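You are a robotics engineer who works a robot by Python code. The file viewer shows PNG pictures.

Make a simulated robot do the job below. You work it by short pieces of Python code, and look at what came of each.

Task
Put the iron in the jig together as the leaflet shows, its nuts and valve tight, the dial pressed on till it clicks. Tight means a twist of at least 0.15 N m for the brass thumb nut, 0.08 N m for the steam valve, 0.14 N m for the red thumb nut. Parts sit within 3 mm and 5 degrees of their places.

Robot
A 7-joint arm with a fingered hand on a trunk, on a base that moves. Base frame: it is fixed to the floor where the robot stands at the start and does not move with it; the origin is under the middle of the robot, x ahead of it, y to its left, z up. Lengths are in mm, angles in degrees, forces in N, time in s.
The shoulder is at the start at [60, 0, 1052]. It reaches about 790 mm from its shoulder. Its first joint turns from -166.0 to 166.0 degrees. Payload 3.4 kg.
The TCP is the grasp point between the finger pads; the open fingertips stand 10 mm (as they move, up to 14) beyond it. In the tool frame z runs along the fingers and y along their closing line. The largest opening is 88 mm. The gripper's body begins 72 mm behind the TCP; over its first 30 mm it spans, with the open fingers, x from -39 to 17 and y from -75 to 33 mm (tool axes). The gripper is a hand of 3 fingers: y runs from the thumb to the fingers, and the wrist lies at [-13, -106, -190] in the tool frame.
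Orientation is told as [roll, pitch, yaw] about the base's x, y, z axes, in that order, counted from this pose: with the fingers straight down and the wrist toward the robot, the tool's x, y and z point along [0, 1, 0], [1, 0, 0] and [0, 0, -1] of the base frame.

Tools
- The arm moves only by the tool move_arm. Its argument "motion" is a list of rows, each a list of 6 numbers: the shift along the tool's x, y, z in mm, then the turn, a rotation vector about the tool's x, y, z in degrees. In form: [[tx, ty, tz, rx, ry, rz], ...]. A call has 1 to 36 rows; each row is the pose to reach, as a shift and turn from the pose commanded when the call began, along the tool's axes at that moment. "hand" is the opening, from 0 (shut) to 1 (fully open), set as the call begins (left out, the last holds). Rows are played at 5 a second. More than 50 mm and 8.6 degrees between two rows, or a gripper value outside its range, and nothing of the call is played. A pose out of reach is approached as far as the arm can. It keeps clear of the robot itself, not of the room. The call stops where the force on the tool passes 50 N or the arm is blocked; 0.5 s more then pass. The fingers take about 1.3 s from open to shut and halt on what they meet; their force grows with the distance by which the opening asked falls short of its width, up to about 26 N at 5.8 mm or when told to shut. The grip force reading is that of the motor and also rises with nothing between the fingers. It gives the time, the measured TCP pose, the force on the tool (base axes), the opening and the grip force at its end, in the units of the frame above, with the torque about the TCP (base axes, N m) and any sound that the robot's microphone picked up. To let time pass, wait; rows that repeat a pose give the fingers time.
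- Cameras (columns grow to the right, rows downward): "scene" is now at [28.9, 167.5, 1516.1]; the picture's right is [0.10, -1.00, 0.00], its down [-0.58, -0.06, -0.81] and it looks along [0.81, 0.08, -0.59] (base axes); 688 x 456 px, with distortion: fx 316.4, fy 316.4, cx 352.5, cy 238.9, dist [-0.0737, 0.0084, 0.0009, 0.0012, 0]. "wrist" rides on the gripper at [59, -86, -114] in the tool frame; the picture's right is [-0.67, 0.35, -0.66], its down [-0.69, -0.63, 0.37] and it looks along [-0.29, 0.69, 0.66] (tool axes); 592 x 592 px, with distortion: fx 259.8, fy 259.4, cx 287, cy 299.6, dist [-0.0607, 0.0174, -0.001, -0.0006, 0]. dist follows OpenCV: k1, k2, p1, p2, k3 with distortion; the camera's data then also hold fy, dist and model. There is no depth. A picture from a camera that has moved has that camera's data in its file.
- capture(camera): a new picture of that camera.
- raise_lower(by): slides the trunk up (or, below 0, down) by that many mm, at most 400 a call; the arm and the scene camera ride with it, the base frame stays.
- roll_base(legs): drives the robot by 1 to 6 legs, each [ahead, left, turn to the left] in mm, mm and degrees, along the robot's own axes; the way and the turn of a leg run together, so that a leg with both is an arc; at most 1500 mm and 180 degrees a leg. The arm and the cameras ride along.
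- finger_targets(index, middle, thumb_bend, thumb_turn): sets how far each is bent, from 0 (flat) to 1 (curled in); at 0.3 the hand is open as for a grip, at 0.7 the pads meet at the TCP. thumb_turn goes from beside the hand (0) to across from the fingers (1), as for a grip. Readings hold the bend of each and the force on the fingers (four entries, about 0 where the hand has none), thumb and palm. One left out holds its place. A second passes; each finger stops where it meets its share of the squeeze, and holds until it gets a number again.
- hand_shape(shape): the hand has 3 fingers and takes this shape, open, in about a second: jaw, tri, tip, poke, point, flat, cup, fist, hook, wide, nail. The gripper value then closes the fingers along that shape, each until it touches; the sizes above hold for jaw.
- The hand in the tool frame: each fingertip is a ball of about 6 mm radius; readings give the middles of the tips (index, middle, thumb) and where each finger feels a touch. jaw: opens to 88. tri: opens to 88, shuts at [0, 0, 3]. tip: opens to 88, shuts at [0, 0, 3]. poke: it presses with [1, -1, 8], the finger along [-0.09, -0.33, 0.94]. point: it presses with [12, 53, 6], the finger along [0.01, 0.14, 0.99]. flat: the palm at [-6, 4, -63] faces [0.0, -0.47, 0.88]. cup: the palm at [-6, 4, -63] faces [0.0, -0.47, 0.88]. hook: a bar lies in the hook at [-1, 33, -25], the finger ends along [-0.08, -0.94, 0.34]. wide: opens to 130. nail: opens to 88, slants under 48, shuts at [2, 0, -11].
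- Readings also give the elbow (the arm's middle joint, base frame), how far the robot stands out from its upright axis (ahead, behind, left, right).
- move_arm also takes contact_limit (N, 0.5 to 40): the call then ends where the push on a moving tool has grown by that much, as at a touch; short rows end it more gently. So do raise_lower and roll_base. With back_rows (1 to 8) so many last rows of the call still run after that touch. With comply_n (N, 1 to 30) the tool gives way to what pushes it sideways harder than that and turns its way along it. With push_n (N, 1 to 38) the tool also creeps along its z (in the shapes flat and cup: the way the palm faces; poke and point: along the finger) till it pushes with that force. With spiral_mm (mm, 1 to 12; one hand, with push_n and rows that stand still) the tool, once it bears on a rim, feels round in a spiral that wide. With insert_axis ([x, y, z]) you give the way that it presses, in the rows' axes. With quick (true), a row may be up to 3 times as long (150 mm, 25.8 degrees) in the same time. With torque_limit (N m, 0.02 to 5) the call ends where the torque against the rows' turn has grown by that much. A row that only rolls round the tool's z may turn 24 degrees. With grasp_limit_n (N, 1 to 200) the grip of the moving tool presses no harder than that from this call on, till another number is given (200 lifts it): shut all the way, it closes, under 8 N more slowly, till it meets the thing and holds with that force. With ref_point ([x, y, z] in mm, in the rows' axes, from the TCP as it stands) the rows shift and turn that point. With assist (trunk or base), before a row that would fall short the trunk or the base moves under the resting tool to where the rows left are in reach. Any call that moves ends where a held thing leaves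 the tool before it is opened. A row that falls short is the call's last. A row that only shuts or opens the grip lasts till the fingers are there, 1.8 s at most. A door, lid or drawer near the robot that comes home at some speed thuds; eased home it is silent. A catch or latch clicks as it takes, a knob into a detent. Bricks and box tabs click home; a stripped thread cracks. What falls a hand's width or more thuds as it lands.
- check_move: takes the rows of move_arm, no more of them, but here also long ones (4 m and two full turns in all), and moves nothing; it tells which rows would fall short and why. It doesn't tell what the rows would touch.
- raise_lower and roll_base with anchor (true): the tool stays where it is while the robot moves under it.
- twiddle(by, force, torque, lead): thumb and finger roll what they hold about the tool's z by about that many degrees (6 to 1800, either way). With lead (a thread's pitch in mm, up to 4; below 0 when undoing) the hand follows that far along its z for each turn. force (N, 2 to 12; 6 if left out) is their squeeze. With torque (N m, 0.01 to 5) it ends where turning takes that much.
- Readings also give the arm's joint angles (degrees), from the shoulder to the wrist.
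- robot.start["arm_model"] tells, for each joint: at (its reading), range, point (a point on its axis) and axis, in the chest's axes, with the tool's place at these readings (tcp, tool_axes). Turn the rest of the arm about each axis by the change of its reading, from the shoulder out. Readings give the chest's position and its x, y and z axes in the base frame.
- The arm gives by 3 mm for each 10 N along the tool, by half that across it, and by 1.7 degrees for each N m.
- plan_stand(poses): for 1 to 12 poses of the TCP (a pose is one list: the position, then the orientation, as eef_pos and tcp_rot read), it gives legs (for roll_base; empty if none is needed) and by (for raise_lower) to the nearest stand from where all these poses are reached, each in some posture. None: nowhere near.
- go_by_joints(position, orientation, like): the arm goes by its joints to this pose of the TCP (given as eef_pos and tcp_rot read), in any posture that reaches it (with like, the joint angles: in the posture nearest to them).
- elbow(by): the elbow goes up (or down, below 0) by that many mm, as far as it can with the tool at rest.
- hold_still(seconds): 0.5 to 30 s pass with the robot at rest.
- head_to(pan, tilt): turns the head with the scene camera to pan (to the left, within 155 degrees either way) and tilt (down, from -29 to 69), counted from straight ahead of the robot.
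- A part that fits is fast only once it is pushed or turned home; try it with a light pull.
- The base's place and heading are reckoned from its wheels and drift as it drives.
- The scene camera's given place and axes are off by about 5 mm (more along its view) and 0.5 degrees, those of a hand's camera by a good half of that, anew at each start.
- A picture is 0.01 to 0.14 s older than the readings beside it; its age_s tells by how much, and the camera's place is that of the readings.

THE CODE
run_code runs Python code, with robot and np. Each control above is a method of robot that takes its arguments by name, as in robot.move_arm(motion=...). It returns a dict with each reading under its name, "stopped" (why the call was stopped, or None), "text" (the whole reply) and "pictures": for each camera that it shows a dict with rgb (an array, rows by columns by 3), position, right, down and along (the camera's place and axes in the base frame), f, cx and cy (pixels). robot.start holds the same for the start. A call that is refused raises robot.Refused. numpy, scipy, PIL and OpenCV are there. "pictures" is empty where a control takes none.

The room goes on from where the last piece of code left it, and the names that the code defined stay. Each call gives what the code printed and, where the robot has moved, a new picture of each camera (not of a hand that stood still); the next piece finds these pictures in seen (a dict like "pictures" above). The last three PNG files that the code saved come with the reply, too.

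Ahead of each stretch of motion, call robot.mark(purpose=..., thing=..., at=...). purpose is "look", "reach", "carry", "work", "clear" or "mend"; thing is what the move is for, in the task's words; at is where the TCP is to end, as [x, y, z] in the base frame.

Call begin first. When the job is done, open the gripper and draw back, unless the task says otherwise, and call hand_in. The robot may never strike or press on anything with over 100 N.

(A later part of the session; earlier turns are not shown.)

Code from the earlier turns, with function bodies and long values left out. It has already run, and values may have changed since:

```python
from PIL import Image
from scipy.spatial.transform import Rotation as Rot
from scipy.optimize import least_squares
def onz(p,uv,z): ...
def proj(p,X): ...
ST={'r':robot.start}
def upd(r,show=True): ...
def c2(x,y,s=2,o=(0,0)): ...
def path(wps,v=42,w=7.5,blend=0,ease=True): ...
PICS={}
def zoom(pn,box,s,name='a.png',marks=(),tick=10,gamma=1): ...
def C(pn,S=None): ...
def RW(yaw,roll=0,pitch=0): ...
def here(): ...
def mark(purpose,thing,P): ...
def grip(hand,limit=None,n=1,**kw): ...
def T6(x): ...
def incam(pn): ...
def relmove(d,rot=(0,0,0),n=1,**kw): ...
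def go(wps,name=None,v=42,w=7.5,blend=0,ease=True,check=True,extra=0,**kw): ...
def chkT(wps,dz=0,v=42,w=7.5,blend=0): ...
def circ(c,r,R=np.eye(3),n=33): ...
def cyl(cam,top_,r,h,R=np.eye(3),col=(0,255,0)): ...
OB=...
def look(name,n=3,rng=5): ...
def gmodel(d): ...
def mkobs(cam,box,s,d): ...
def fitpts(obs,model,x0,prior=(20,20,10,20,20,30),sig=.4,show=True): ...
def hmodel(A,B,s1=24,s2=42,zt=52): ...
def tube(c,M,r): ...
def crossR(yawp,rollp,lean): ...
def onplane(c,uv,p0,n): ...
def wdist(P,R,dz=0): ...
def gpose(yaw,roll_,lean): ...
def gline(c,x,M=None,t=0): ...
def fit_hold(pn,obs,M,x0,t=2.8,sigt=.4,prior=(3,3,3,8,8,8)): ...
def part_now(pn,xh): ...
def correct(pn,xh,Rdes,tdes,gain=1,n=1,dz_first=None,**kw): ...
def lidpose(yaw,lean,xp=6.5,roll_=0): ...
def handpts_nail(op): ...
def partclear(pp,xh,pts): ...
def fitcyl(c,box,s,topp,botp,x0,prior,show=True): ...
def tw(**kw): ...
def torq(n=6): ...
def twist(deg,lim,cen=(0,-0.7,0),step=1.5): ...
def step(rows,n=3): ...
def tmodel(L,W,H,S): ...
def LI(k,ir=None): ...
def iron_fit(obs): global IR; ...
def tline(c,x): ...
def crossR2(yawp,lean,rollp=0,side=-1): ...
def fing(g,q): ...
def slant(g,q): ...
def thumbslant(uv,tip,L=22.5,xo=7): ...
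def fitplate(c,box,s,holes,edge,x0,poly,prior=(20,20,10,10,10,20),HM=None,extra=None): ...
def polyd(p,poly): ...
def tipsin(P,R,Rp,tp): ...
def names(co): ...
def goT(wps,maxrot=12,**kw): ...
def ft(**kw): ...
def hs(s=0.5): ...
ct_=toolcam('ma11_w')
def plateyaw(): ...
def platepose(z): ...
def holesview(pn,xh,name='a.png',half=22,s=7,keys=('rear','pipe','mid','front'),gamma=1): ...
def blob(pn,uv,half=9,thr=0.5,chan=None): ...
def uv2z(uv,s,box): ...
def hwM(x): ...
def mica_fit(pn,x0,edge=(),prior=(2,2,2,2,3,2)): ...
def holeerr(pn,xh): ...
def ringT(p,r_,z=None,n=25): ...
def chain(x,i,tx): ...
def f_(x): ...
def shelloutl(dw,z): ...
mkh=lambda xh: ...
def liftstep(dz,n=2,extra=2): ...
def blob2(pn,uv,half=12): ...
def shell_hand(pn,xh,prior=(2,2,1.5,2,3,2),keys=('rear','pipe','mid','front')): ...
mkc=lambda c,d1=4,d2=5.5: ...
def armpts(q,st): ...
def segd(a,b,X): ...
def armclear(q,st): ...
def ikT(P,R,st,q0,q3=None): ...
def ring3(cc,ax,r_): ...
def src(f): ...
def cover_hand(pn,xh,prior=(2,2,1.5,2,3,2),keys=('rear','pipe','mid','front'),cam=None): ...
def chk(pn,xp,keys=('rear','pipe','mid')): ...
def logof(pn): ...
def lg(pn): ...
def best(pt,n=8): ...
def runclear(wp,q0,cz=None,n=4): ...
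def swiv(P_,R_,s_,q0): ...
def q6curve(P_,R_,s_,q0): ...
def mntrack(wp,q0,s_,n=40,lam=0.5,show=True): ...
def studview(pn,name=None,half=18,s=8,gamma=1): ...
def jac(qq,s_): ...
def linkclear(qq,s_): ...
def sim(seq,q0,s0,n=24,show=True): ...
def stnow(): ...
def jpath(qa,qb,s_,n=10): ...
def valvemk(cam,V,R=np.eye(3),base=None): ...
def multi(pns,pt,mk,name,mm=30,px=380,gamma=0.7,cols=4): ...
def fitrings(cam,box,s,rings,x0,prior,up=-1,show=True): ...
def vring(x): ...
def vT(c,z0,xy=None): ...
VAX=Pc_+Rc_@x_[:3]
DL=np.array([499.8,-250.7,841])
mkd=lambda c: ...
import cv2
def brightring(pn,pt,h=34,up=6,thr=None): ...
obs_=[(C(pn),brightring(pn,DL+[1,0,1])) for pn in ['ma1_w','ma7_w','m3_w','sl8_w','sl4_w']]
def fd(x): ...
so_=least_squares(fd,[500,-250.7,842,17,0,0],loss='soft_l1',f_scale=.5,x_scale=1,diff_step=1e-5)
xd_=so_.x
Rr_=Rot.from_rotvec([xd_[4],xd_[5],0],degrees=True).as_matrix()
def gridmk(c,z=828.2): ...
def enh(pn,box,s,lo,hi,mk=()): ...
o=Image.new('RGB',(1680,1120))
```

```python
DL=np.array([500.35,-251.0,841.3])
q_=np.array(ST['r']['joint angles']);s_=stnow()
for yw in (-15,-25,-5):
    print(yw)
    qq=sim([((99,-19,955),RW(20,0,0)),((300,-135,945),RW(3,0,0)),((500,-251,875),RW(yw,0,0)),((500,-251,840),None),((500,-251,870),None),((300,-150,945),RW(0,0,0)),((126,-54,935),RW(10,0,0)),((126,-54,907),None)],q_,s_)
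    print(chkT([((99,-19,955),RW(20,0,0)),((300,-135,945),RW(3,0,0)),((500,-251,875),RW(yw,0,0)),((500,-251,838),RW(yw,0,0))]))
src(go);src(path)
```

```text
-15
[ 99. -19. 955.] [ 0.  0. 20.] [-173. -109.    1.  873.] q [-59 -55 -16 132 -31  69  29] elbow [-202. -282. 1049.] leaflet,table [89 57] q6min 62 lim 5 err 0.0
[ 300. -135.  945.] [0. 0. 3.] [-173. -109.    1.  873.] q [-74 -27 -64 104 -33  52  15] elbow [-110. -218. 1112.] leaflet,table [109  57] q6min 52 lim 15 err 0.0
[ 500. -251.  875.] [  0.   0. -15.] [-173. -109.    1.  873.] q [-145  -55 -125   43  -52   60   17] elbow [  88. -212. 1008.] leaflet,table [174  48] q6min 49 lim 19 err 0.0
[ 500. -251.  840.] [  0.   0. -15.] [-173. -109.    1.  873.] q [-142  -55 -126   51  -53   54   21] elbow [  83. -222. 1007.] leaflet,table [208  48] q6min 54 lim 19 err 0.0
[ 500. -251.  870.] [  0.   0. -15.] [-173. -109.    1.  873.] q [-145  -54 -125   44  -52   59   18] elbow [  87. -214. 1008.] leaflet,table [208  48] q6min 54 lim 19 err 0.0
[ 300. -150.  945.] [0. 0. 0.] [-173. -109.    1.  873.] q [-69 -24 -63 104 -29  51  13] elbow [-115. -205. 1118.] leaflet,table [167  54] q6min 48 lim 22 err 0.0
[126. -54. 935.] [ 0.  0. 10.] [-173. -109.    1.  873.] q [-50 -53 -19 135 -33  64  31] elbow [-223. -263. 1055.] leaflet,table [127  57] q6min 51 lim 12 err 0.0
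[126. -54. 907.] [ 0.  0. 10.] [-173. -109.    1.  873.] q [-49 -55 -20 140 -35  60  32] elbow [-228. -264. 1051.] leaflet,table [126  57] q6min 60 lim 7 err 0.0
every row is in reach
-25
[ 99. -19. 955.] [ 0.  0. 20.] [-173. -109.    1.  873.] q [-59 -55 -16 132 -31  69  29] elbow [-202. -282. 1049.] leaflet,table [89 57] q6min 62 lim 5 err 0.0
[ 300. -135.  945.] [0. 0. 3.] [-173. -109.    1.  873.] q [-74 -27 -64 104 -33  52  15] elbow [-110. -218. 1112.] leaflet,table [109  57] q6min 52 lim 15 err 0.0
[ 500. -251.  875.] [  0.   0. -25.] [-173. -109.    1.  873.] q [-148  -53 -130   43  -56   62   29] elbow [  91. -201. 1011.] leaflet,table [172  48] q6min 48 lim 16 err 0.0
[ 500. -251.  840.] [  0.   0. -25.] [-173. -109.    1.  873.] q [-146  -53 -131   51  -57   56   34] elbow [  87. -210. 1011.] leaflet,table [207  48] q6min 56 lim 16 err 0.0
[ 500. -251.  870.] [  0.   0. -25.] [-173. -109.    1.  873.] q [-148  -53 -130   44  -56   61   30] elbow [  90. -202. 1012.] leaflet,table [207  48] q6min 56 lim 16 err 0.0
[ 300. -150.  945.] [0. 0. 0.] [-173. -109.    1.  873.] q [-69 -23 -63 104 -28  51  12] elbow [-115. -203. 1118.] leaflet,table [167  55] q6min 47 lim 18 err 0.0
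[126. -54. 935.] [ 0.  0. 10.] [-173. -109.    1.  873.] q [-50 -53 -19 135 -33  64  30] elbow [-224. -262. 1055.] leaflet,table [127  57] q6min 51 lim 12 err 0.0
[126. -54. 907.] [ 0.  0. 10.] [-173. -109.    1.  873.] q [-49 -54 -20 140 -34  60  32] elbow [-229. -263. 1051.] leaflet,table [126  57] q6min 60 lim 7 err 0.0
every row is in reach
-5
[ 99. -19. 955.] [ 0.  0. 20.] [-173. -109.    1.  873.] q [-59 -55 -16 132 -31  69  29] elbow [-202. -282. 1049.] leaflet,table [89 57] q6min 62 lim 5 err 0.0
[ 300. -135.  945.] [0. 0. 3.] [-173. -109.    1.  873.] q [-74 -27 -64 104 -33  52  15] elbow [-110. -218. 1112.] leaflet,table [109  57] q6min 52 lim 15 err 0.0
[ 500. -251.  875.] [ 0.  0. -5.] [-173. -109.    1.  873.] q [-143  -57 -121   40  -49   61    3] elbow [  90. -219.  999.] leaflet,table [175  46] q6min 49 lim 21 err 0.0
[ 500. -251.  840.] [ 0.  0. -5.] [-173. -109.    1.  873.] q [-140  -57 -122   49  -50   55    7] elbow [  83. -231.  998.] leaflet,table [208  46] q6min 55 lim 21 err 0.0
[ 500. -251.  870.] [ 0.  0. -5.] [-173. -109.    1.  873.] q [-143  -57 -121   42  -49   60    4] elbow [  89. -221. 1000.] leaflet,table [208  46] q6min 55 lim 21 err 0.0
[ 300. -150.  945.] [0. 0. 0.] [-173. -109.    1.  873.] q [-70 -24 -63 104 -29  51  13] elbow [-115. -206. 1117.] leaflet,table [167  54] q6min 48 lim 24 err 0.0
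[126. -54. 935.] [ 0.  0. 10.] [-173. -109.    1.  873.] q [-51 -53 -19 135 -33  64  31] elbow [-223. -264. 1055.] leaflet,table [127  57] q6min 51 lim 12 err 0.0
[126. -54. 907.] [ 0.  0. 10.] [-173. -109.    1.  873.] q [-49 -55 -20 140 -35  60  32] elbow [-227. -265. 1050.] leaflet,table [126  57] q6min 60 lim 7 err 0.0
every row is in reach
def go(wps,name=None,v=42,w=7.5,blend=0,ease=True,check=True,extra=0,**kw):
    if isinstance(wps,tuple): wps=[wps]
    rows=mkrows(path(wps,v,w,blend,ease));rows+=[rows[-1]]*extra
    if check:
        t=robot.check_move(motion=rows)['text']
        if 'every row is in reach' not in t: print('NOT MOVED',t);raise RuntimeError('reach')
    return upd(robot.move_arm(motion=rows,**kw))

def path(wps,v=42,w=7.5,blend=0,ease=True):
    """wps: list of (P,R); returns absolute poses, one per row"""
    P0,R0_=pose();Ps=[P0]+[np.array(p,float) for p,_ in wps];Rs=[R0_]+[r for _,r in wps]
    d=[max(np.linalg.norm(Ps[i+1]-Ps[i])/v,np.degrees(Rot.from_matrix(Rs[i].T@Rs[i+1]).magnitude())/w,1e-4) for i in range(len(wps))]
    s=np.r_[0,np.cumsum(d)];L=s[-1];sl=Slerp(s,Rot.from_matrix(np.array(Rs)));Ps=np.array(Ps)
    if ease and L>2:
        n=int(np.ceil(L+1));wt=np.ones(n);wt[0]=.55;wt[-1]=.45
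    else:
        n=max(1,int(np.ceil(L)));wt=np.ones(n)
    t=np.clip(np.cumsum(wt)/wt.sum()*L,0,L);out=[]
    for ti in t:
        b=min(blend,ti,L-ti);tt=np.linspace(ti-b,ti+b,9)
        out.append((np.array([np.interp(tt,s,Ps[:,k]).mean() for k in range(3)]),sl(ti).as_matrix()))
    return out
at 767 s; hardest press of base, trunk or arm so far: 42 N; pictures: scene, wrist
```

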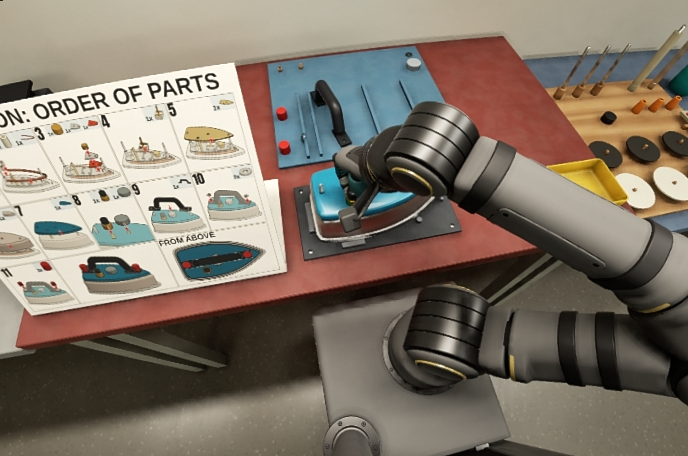

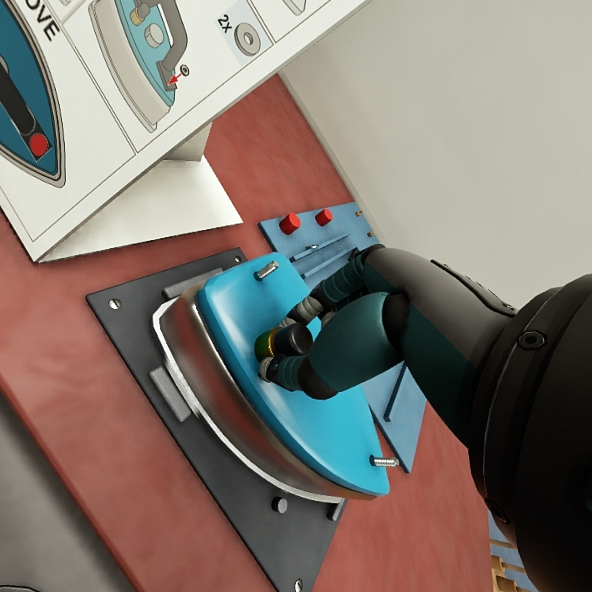

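```python
mark('clear','steam valve',(99,-19,950))
r=grip(0.38,n=1)
OB['valve']=('c',VAX[:2].copy(),11.5,925.5)
mark('reach','dial',(500,-251,872))
P,R=here()
r=goT([(P+[0,0,26],R),(P+[8,-4,48],R),((300,-135,945),RW(3,0,0)),((470,-236,890),RW(-15,0,0)),((499,-251,872),RW(-15,0,0))],maxrot=40,v=36,blend=0.5,extra=1)
r=upd(robot.hand_shape(shape='tri'));print(r['fingertips'])
P_,R_=look('da0')
c_=C('da0_w');uv=proj(c_,DL)[0];zoom('da0_w',[uv[0]-50,uv[1]-50,uv[0]+50,uv[1]+50],10,'a.png',cyl(c_,DL,16.9,12),gamma=.7)
```

```text
t 767.9 pos [491.4, 227.9, 907.3] rot [-0.1, -0.6, 31.7] F [-0.4, -0.9, 1.0] T [0.01, 0.01, -0.03] open 34.5 gf 0.1 stop None
    {'mean force': [-0.38, -0.43, -0.87], "joints allow a turn about the tool's z of": [30.0, -190.0], 'hardest press of base, trunk or arm so far': '42 N', 'stops so far': 1}
  tips [[0.6, 22.7, 3.1], [-7.3, -3.2, -41.5], [-1.2, -24.3, 2.2]] ff [0.1, 0.0, 0.0, 0.0, 0.0, 0.0]
t 772.4 pos [932.6, 90.8, 870.6] rot [0.0, 0.2, -2.6] F [-0.3, 0.7, 0.3] T [-0.02, -0.01, -0.02] open 34.5 gf 0.0 stop None
    {"joints allow a turn about the tool's z of": [30.0, -20.0], 'hardest press of base, trunk or arm so far': '42 N', 'stops so far': 1}
  T: [ 501.9 -247.4  870.6] yaw -14.8 roll 0.0 pitch 0.2 q [-146, -56, -124, 42, -54, 61, 17] chest z 872.9
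t 773.3 pos [932.4, 91.1, 870.4] rot [0.0, 0.2, -2.6] F [0.0, 1.0, -0.3] T [-0.01, -0.03, -0.01] open 78.5 gf 0.0 stop None
    {'hardest press of base, trunk or arm so far': '42 N', 'stops so far': 1}
[[6.1, 47.7, 3.2], [-7.7, 42.8, 4.2], [0.2, -48.9, 2.3]]
  cam says [ 501.25 -247.12  871.61] [ -0.01   0.19 -14.92] ['mBC', 'mCD']
at 774 s; hardest press of base, trunk or arm so far: 42 N; pictures: scene, wrist, a.png
```

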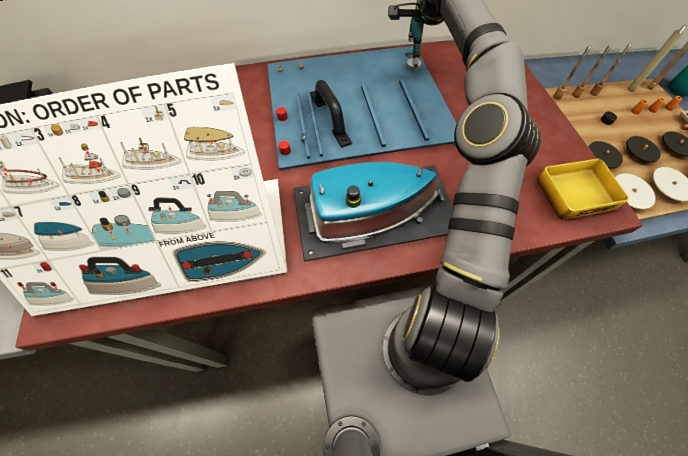

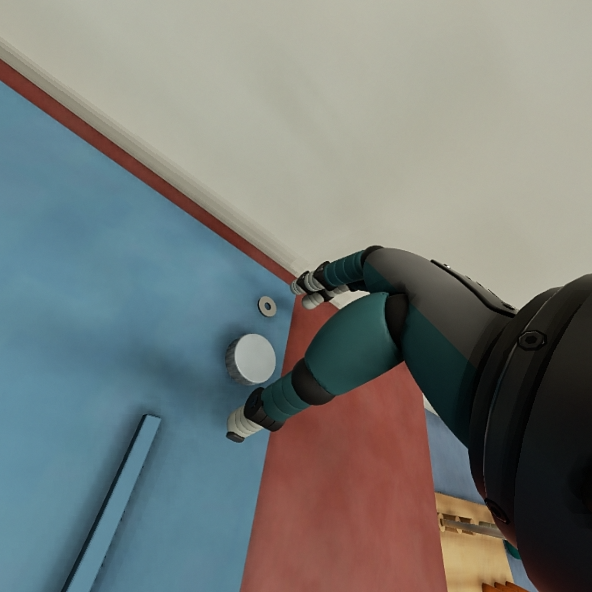

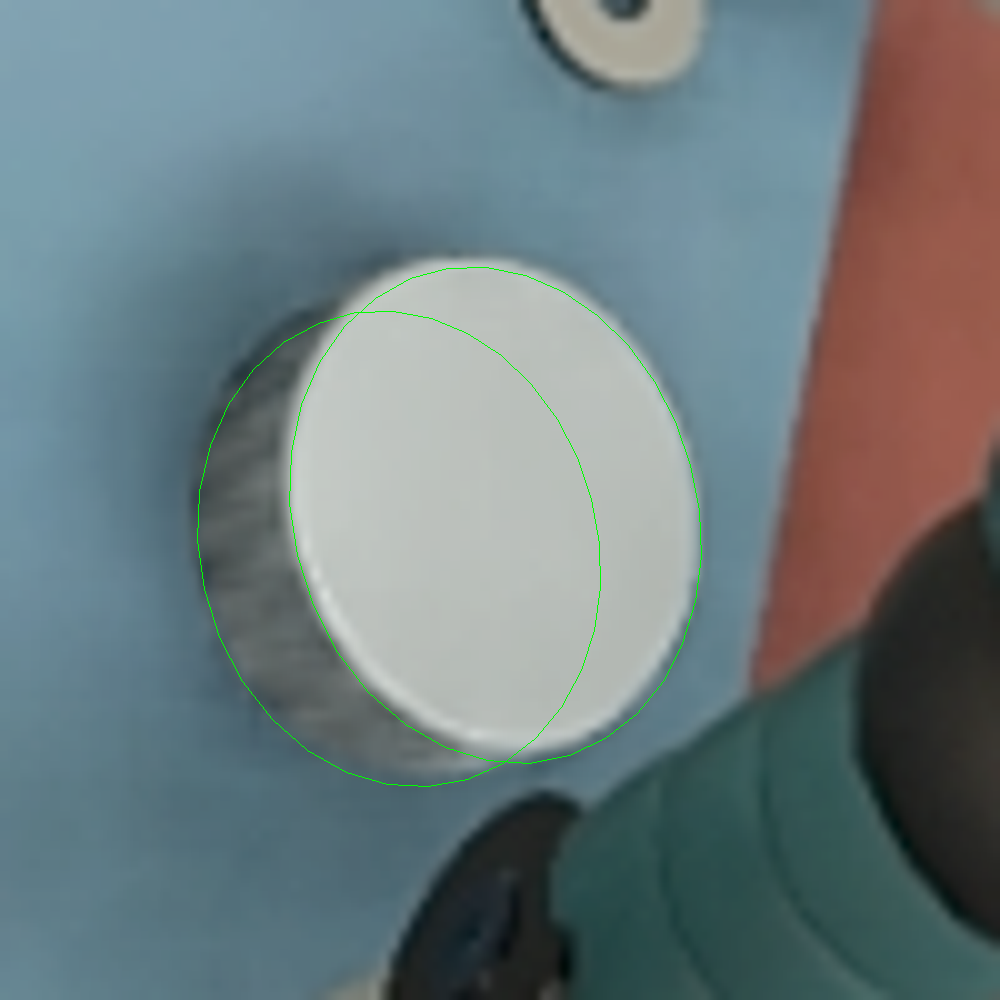

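```python
obs_=[(C('da0_w'),brightring('da0_w',DL,h=36,thr=150))]
fd2=lambda x:fd(np.r_[x[0],x[1],841.3,x[2],0,0])
so_=least_squares(fd2,[500,-250.7,17],loss='soft_l1',f_scale=.5,diff_step=1e-5);print(so_.x.round(2),np.std(so_.fun))
DL2=np.r_[so_.x[:2],841.3]
Rg=RW(-15,0,0);Pg=DL2-Rg@np.array([-0.4,-1.5,0]);Pg[2]=840.4
Pc_,Rc_=incam('da0_w');P,R=here();print(Pg,Pc_,P)
mark('reach','dial',Pg)
off=P-Pc_
r=goT([(Pg+off+[0,0,16],Rg),(Pg+off+[0,0,0.5],Rg)],v=9,hand=0.58,extra=1,contact_limit=4)
print(r['stopped'],r['fingertips'],r['finger forces'])
P_,R_=look('da1');print('dial in tool',R_.T@(DL2-P_))
c_=C('da1_w');uv=proj(c_,DL2)[0];zoom('da1_w',[uv[0]-60,uv[1]-60,uv[0]+60,uv[1]+60],8,'a.png',cyl(c_,DL2,16.9,12),gamma=.7)
```

```text
[ 500.94 -250.32   16.37] 0.16498069090650552
[ 502.49 -250.32  840.4 ] [ 501.25 -247.12  871.61] [ 501.76 -247.03  870.4 ]
t 775.4 pos [932.3, 86.4, 840.3] rot [0.0, 0.2, -2.6] F [0.2, -1.2, -0.9] T [0.0, 0.0, 0.0] open 51.2 gf 0.0 stop None
    {"joints allow a turn about the tool's z of": [40.0, -30.0], 'hardest press of base, trunk or arm so far': '42 N', 'stops so far': 1}
  T: [ 500.7 -251.6  840.3] yaw -14.8 roll 0.0 pitch 0.2 q [-143, -57, -125, 48, -55, 56, 19] chest z 872.9
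None [[6.9, 31.7, 4.9], [-7.6, 31.2, 2.9], [0.3, -31.0, 3.4]] [0.0, 0.0, 0.0, 0.0, 0.0, 0.1]
  cam says [ 501.25 -251.79  840.52] [  0.02   0.29 -14.86] ['mBC', 'mCD']
dial in tool [ 1.34 -0.69 -0.78]
at 775 s; hardest press of base, trunk or arm so far: 42 N; pictures: scene, wrist, a.png
```

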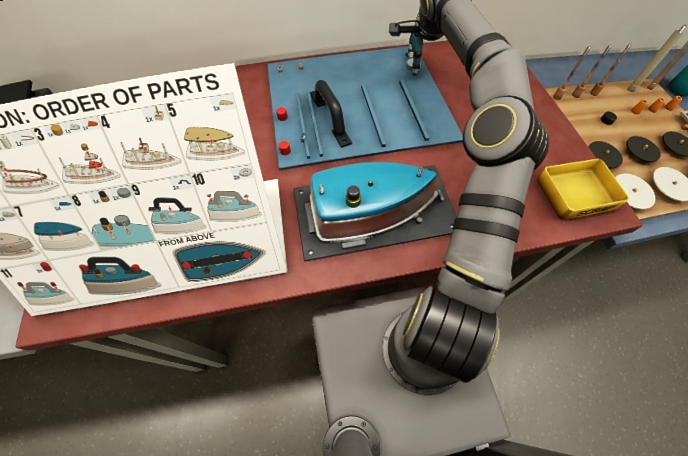

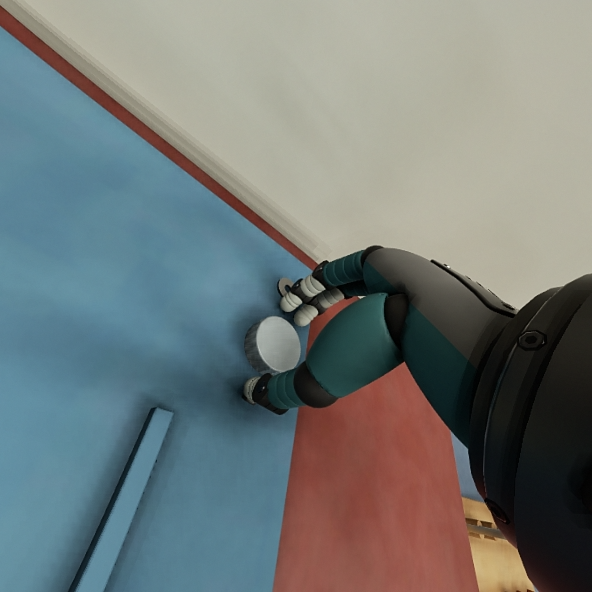

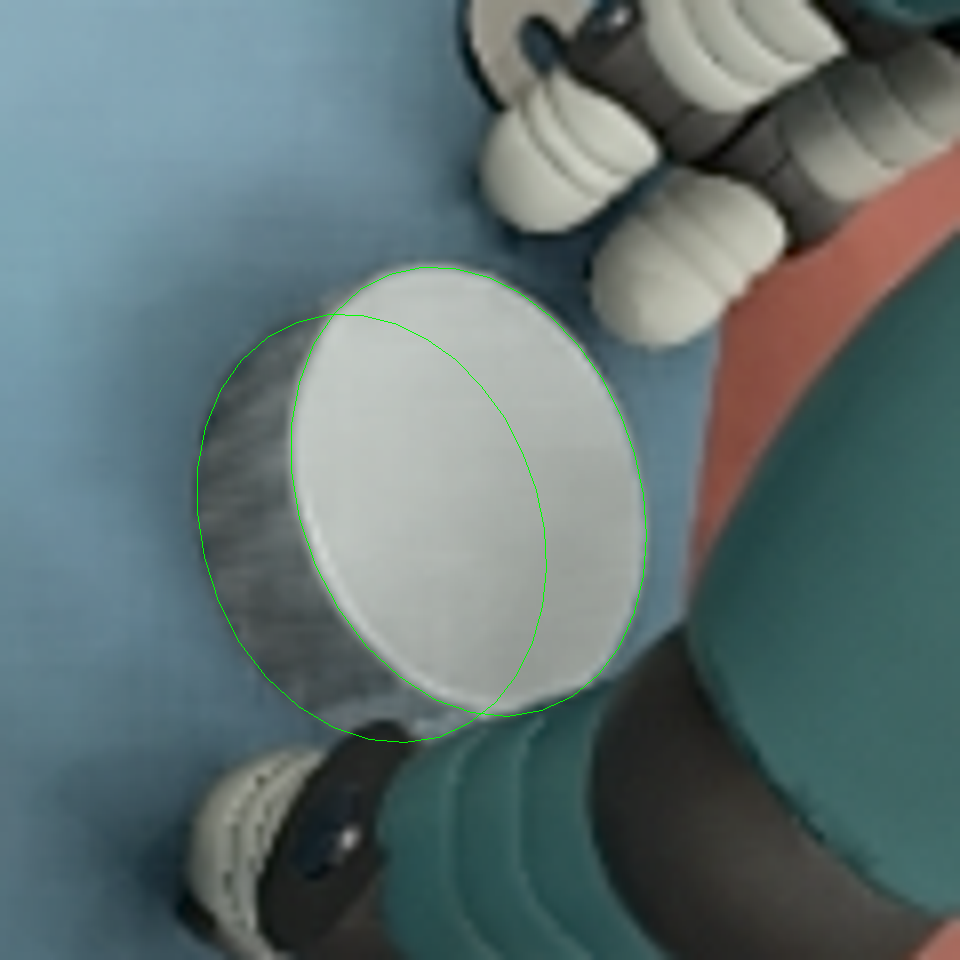

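```python
r=grip(0,limit=12,n=3);print(r.get('touch'))
r=hs(0.5);print(r.get('touch'))
```

```text
t 777.4 pos [932.3, 86.2, 840.3] rot [0.0, 0.2, -2.6] F [-0.3, -0.2, 0.3] T [0.0, -0.01, -0.04] open 23.6 gf 12.0 stop None
    {'mean force': [-0.08, 0.04, -0.06], 'touch': [[7.6, 13.5, 1.8], [-5.7, 13.6, 1.6], [1.4, -17.4, 0.5]], "joints allow a turn about the tool's z of": [40.0, -30.0], 'hardest press of base, trunk or arm so far': '42 N', 'stops so far': 1}
  tips [[8.2, 16.9, 3.1], [-7.2, 16.2, 3.1], [0.0, -20.9, 2.7]] ff [7.1, 5.7, 0.0, 0.0, 12.4, 0.0]
[[7.6, 13.5, 1.8], [-5.7, 13.6, 1.6], [1.4, -17.4, 0.5]]
t 777.9 pos [932.3, 86.2, 840.3] rot [0.0, 0.2, -2.6] F [0.5, -0.2, -0.6] T [-0.02, 0.02, -0.01] open 23.6 gf 12.5 stop None
    {'mean force': [-0.23, -0.06, 0.16], 'touch': [[6.8, 14.2, 1.6], [-5.2, 13.1, 2.1], [0.5, -17.1, 1.3]], 'hardest press of base, trunk or arm so far': '42 N', 'stops so far': 1}
   [[8.2, 16.9, 3.1], [-7.2, 16.2, 3.1], [0.0, -20.9, 2.7]] [0.6, 0.61, 0.58, 1.0] [7.1, 5.8, 0.0, 0.1, 12.3, 0.0]
[[6.8, 14.2, 1.6], [-5.2, 13.1, 2.1], [0.5, -17.1, 1.3]]
at 778 s; hardest press of base, trunk or arm so far: 42 N; pictures: scene, wrist
```

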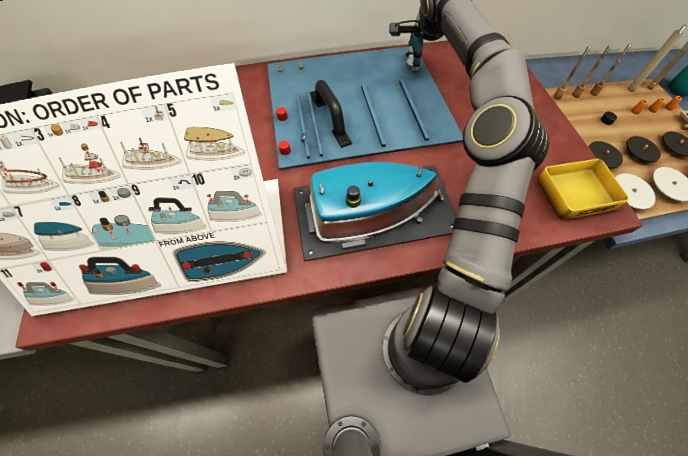

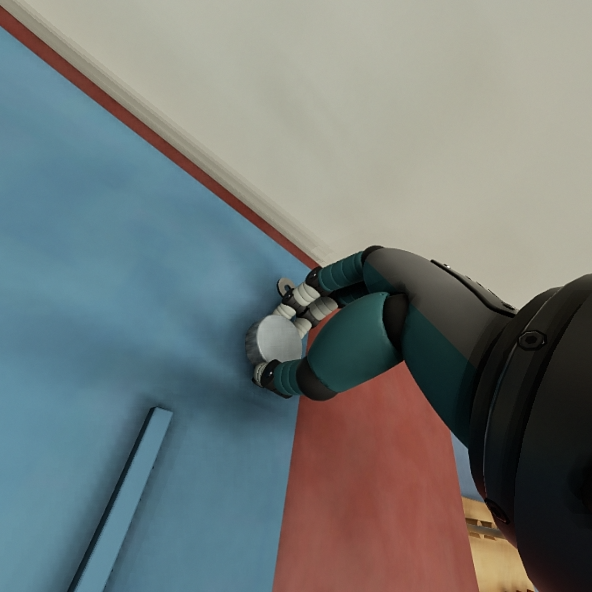

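```python
mark('carry','dial',(126,-54,925))
r=relmove([0,0,14],n=3,extra=1);print(r['stopped'],r['fingertips'],r['finger forces'],r.get('touch'))
P_,R_=look('da2')
def dialmk(x,cam=None):
    cam=ct_ if cam is None else cam
    Rr=Rot.from_rotvec([x[3],x[4],0],degrees=True).as_matrix();t=np.array(x[:3])
    return [(proj(cam,circ(t,16.8,Rr)),(0,255,0),'l'),(proj(cam,circ(t+12*Rr[:,2],16.8,Rr)),(0,255,255),'l')]
dbox=[235,300,325,385]
zoom('da2_w',dbox,12,'a.png',dialmk([1,-1.5,-0.8,0,0]),gamma=.7)
```

```text
t 778.9 pos [931.8, 85.4, 854.9] rot [0.0, 0.2, -2.6] F [0.1, -0.3, -0.1] T [-0.01, 0.05, 0.02] open 23.4 gf 11.9 stop None
    {'touch': [[6.8, 15.5, 1.8], [-5.2, 13.1, 2.5], [0.4, -17.0, 1.1]], "joints allow a turn about the tool's z of": [40.0, -30.0], 'hardest press of base, trunk or arm so far': '42 N', 'stops so far': 1}
  T: [ 500.  -252.5  854.9] yaw -14.8 roll 0.0 pitch 0.2 q [-144, -56, -124, 45, -54, 58, 18] chest z 872.9
None [[8.2, 16.9, 3.1], [-7.2, 16.2, 3.1], [1.5, -20.8, 3.4]] [7.6, 5.6, 0.0, 0.0, 12.8, 0.0] [[6.8, 15.5, 1.8], [-5.2, 13.1, 2.5], [0.4, -17.0, 1.1]]
  cam says [ 500.73 -252.45  854.77] [  0.07   0.2  -14.94] ['mBC', 'mCD']
at 779 s; hardest press of base, trunk or arm so far: 42 N; pictures: scene, wrist, a.png
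```

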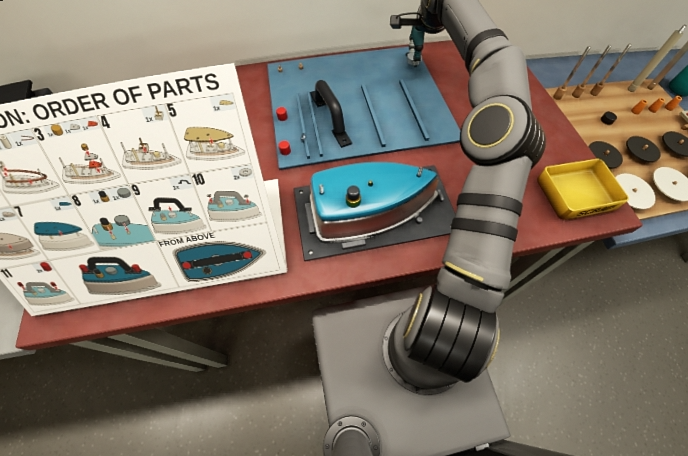

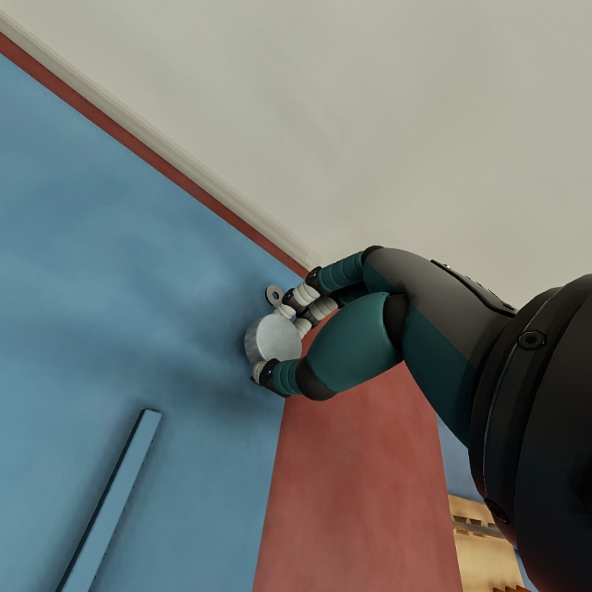

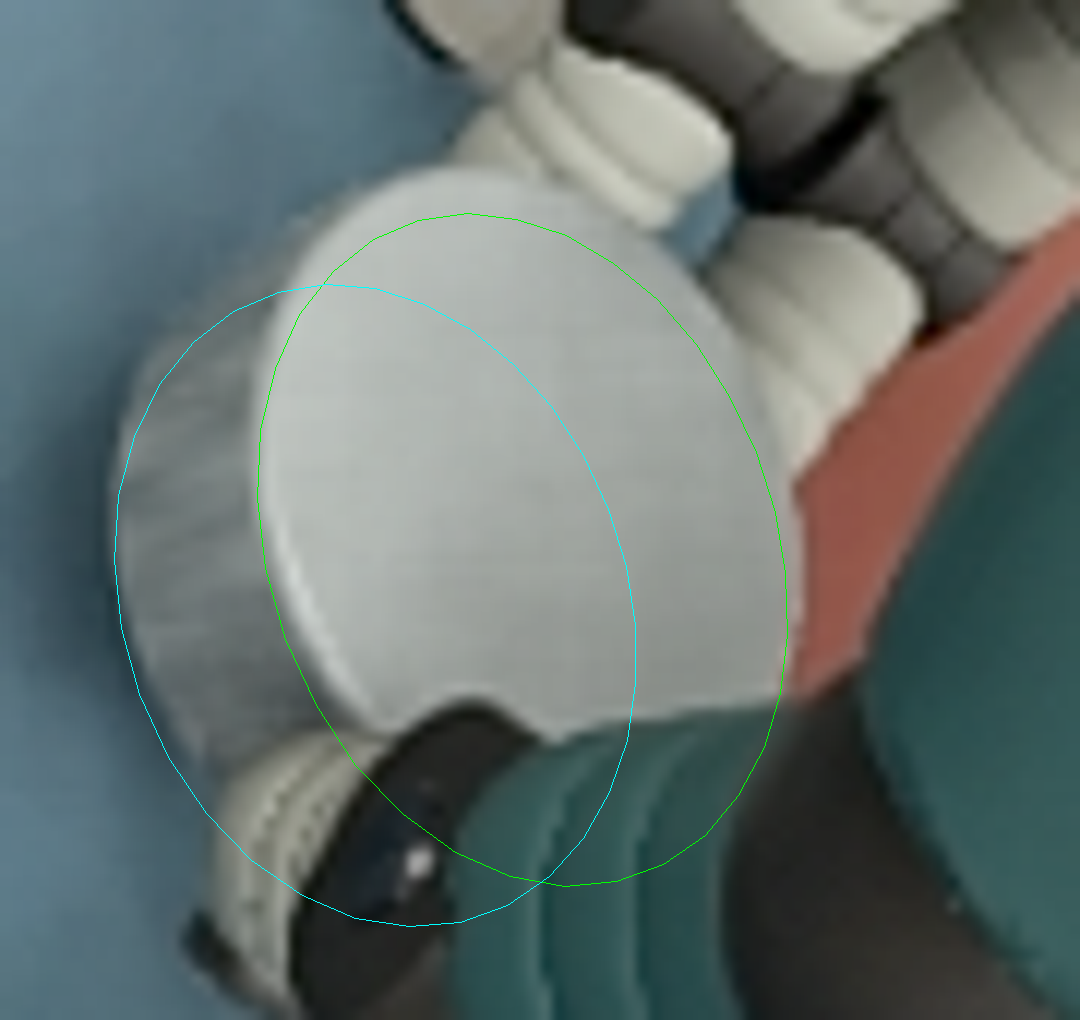

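```python
r=goT([((488,-246,890),RW(-15,0,0)),((300,-150,945),RW(-2,0,0)),((145,-64,950),RW(10,0,0)),((126,-55,943),RW(10,0,0))],maxrot=30,v=32,blend=0.6,extra=1)
print(r['stopped'],r['fingertips'],r['finger forces'],r.get('touch'))
P_,R_=look('da3')
studview('da3_w','b.png',half=16,s=10,gamma=.8)
zoom('da3_w',dbox,12,'a.png',[],gamma=.7)
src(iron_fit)
```

```text
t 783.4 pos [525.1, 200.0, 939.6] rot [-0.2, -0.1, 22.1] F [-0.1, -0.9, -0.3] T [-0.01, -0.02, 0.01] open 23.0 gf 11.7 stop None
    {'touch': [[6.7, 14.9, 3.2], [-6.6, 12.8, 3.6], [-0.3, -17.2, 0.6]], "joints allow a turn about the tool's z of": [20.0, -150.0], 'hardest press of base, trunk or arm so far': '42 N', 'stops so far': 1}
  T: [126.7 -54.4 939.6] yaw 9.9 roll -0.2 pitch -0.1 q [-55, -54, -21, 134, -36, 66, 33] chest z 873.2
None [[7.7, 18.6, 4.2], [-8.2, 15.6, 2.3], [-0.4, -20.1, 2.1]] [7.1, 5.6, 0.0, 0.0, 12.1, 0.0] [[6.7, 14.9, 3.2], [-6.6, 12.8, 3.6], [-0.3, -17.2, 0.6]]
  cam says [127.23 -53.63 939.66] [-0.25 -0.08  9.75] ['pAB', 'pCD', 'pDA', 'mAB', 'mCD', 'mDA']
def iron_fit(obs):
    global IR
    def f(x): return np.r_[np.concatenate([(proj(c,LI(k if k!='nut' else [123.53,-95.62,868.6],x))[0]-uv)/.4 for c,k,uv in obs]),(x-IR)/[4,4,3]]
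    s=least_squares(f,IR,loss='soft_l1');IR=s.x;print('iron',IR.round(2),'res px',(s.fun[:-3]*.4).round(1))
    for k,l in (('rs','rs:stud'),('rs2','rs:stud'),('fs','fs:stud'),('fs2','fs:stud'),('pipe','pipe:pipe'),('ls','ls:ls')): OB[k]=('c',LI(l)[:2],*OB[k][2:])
at 783 s; hardest press of base, trunk or arm so far: 42 N; pictures: scene, wrist, b.png, a.png
```

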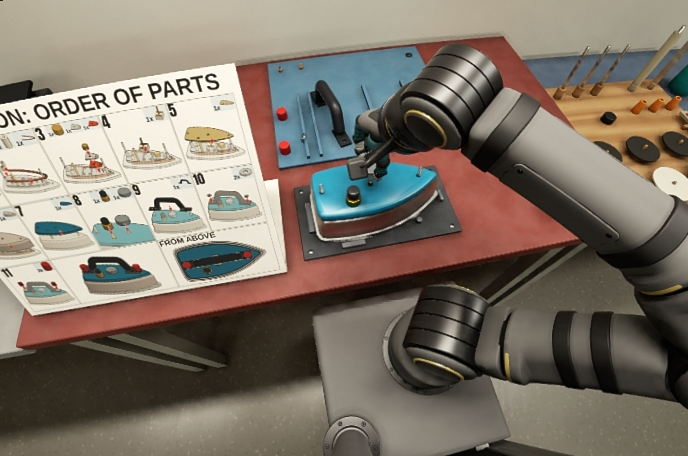

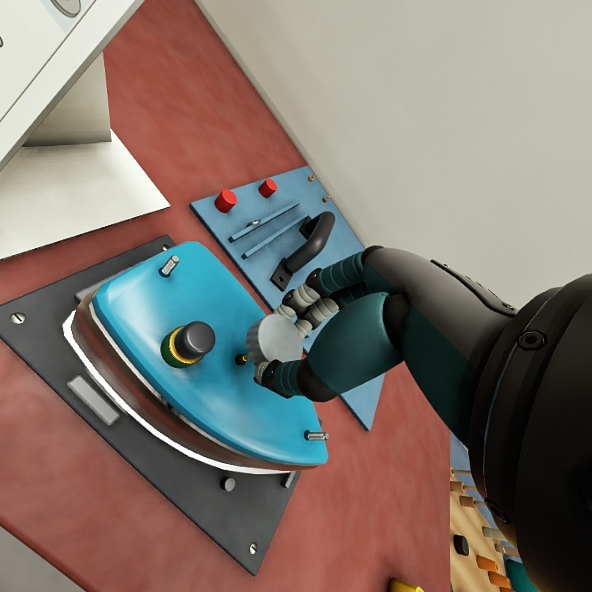

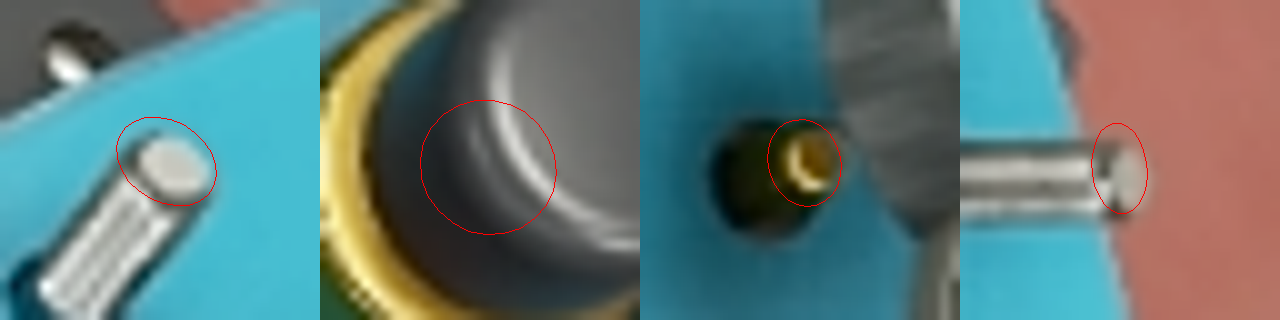

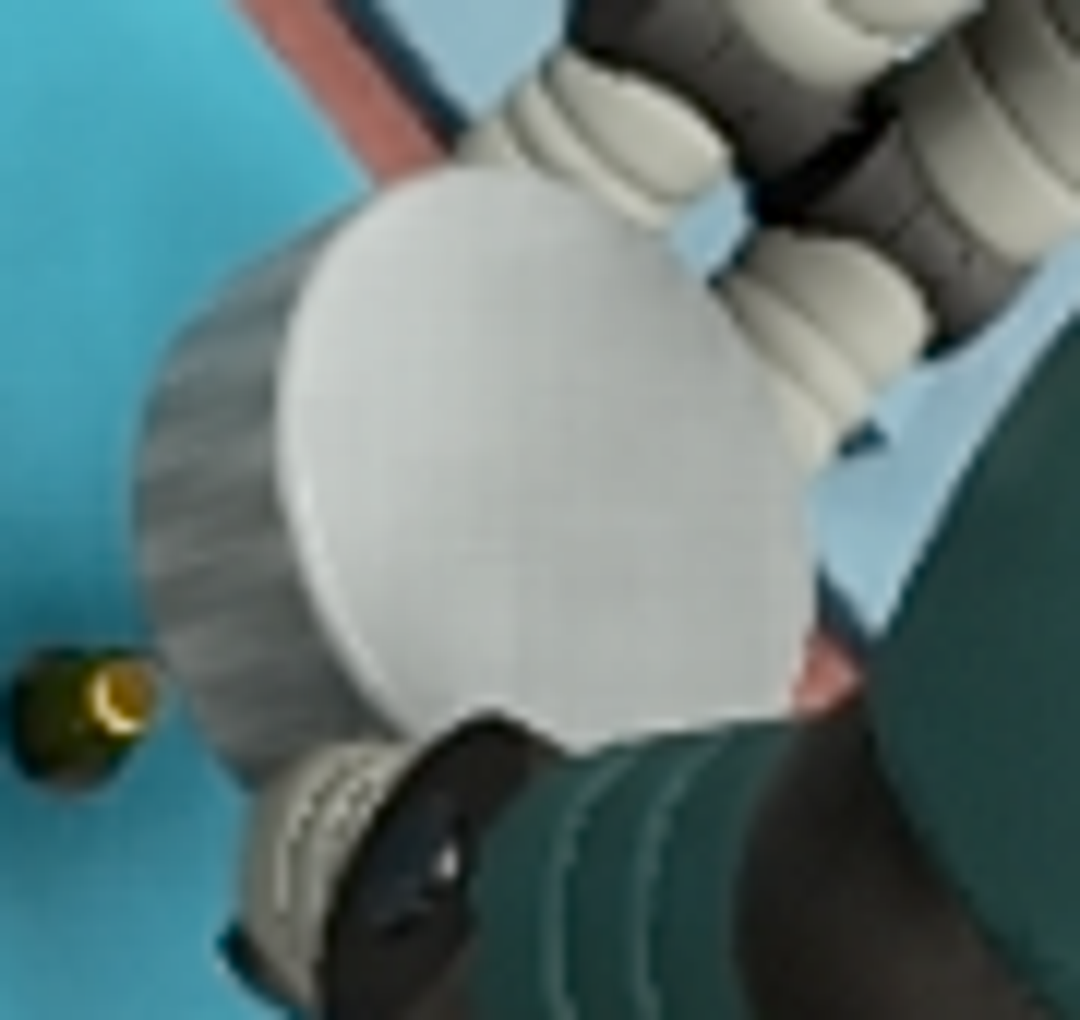

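```python
c_=C('da3_w')
def tilept(c,p_,xy,half=16,s=10):
    uv=proj(c,p_)[0];b=[int(round(v)) for v in [uv[0]-half,uv[1]-half,uv[0]+half,uv[1]+half]];return np.array(c2(xy[0],xy[1],s,b))
sh0=np.r_[platepose(0)[1][:2],902.3]
u_r=tilept(c_,LI('rs:stud'),(173,167));u_f=tilept(c_,LI('fs:stud'),(167,180));u_s=tilept(c_,sh0,(175,162))
iron_fit([(c_,'rs:stud',u_r),(c_,'fs:stud',u_f)])
print(platepose(0)[1],[onz(c_,u_s,z_) if False else None for z_ in (902,)])
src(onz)
rg=[(12,16.8,[(470,166),(400,185),(335,232),(295,300),(277,390),(280,480),(302,570),(340,655),(385,718),(560,182),(670,240),(740,320),(790,420),(813,530),(812,620),(793,705)]),(0,16.8,[(215,280),(165,340),(138,420),(133,510),(147,610),(180,695),(230,770)])]
xdl,mk=fitrings(ct_,dbox,12,rg,[0.5,-0.8,11.2,0,0],[2,1,1,4,4])
zoom('da3_w',dbox,12,'a.png',mk,gamma=.7)
```

```text
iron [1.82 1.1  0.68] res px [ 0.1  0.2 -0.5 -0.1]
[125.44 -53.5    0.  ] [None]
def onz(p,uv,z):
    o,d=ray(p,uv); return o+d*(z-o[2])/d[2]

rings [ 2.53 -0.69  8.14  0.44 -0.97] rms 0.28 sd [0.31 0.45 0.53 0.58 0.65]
at 783 s; hardest press of base, trunk or arm so far: 42 N; pictures: a.png
```

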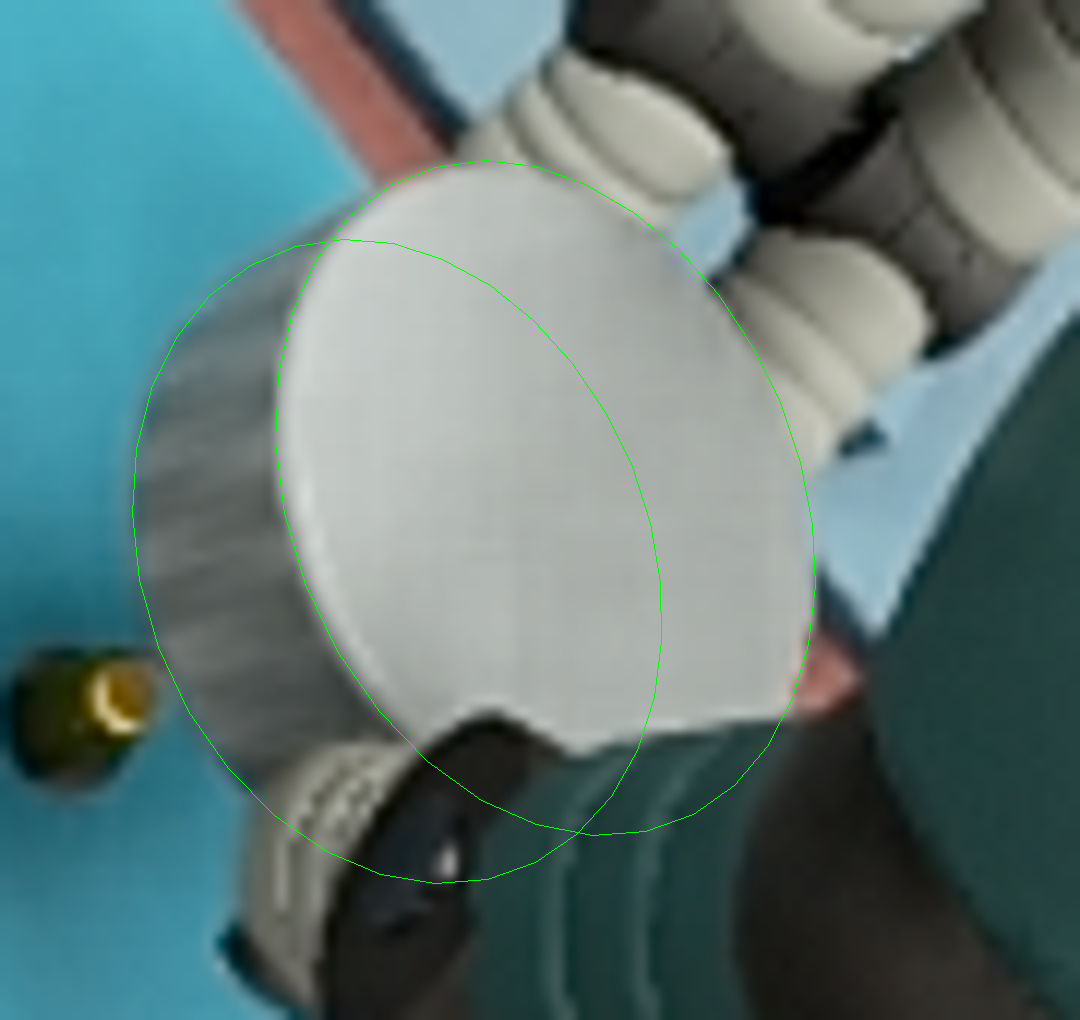

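```python
for z_ in (902,902.5,903): print(onz(c_,u_s,z_).round(2))
SH=np.array([125.5,-53.5,902.6])
xdl=np.array([2.5,-0.85,8.0,0.4,-0.8])
Pc_,Rc_=incam('da3_w')
tgt=SH+[0,0,3]-Rc_@xdl[:3];d_=tgt-Pc_;print(tgt,d_)
mark('carry','dial',tgt-[0,0,8])
P,R=here()
r=goT([(P+d_*[1,1,.6],RW(10,0,0)),(P+d_,RW(10,0,0))],v=8,extra=1)
P_,R_=look('da4');print('dial bottom',P_+R_@xdl[:3],r['finger forces'])
zoom('da4_w',dbox,12,'a.png',dialmk(np.r_[xdl[:2]+[0.17,0.08],xdl[2]-12,xdl[3:]]),gamma=.7);studview('da4_w','b.png',half=16,s=10,gamma=.8)
```

```text
[126.46 -53.53 902.  ]
[126.14 -53.38 902.5 ]
[125.82 -53.23 903.  ]
[126.74 -55.79 913.61] [ -0.48  -2.15 -26.05]
t 784.7 pos [525.8, 199.0, 914.4] rot [-0.2, -0.1, 22.1] F [-0.2, 0.8, 0.5] T [0.04, 0.03, 0.01] open 22.8 gf 12.0 stop None
    {'touch': [[6.8, 15.1, 3.1], [-5.4, 12.0, 2.6], [-0.2, -17.4, 1.2]], "joints allow a turn about the tool's z of": [20.0, -160.0], 'hardest press of base, trunk or arm so far': '42 N', 'stops so far': 1}
  T: [127.2 -55.5 914.4] yaw 9.9 roll -0.2 pitch -0.1 q [-54, -55, -22, 139, -38, 63, 34] chest z 873.0
  cam says [127.65 -55.57 913.99] [-0.19 -0.1   9.76] ['pAB', 'pCD', 'pDA', 'mAB', 'mCD', 'mDA']
dial bottom [126.4  -53.28 905.98] [7.4, 5.8, 0.0, 0.0, 12.3, 0.1]
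at 785 s; hardest press of base, trunk or arm so far: 42 N; pictures: scene, wrist, a.png, b.png
```

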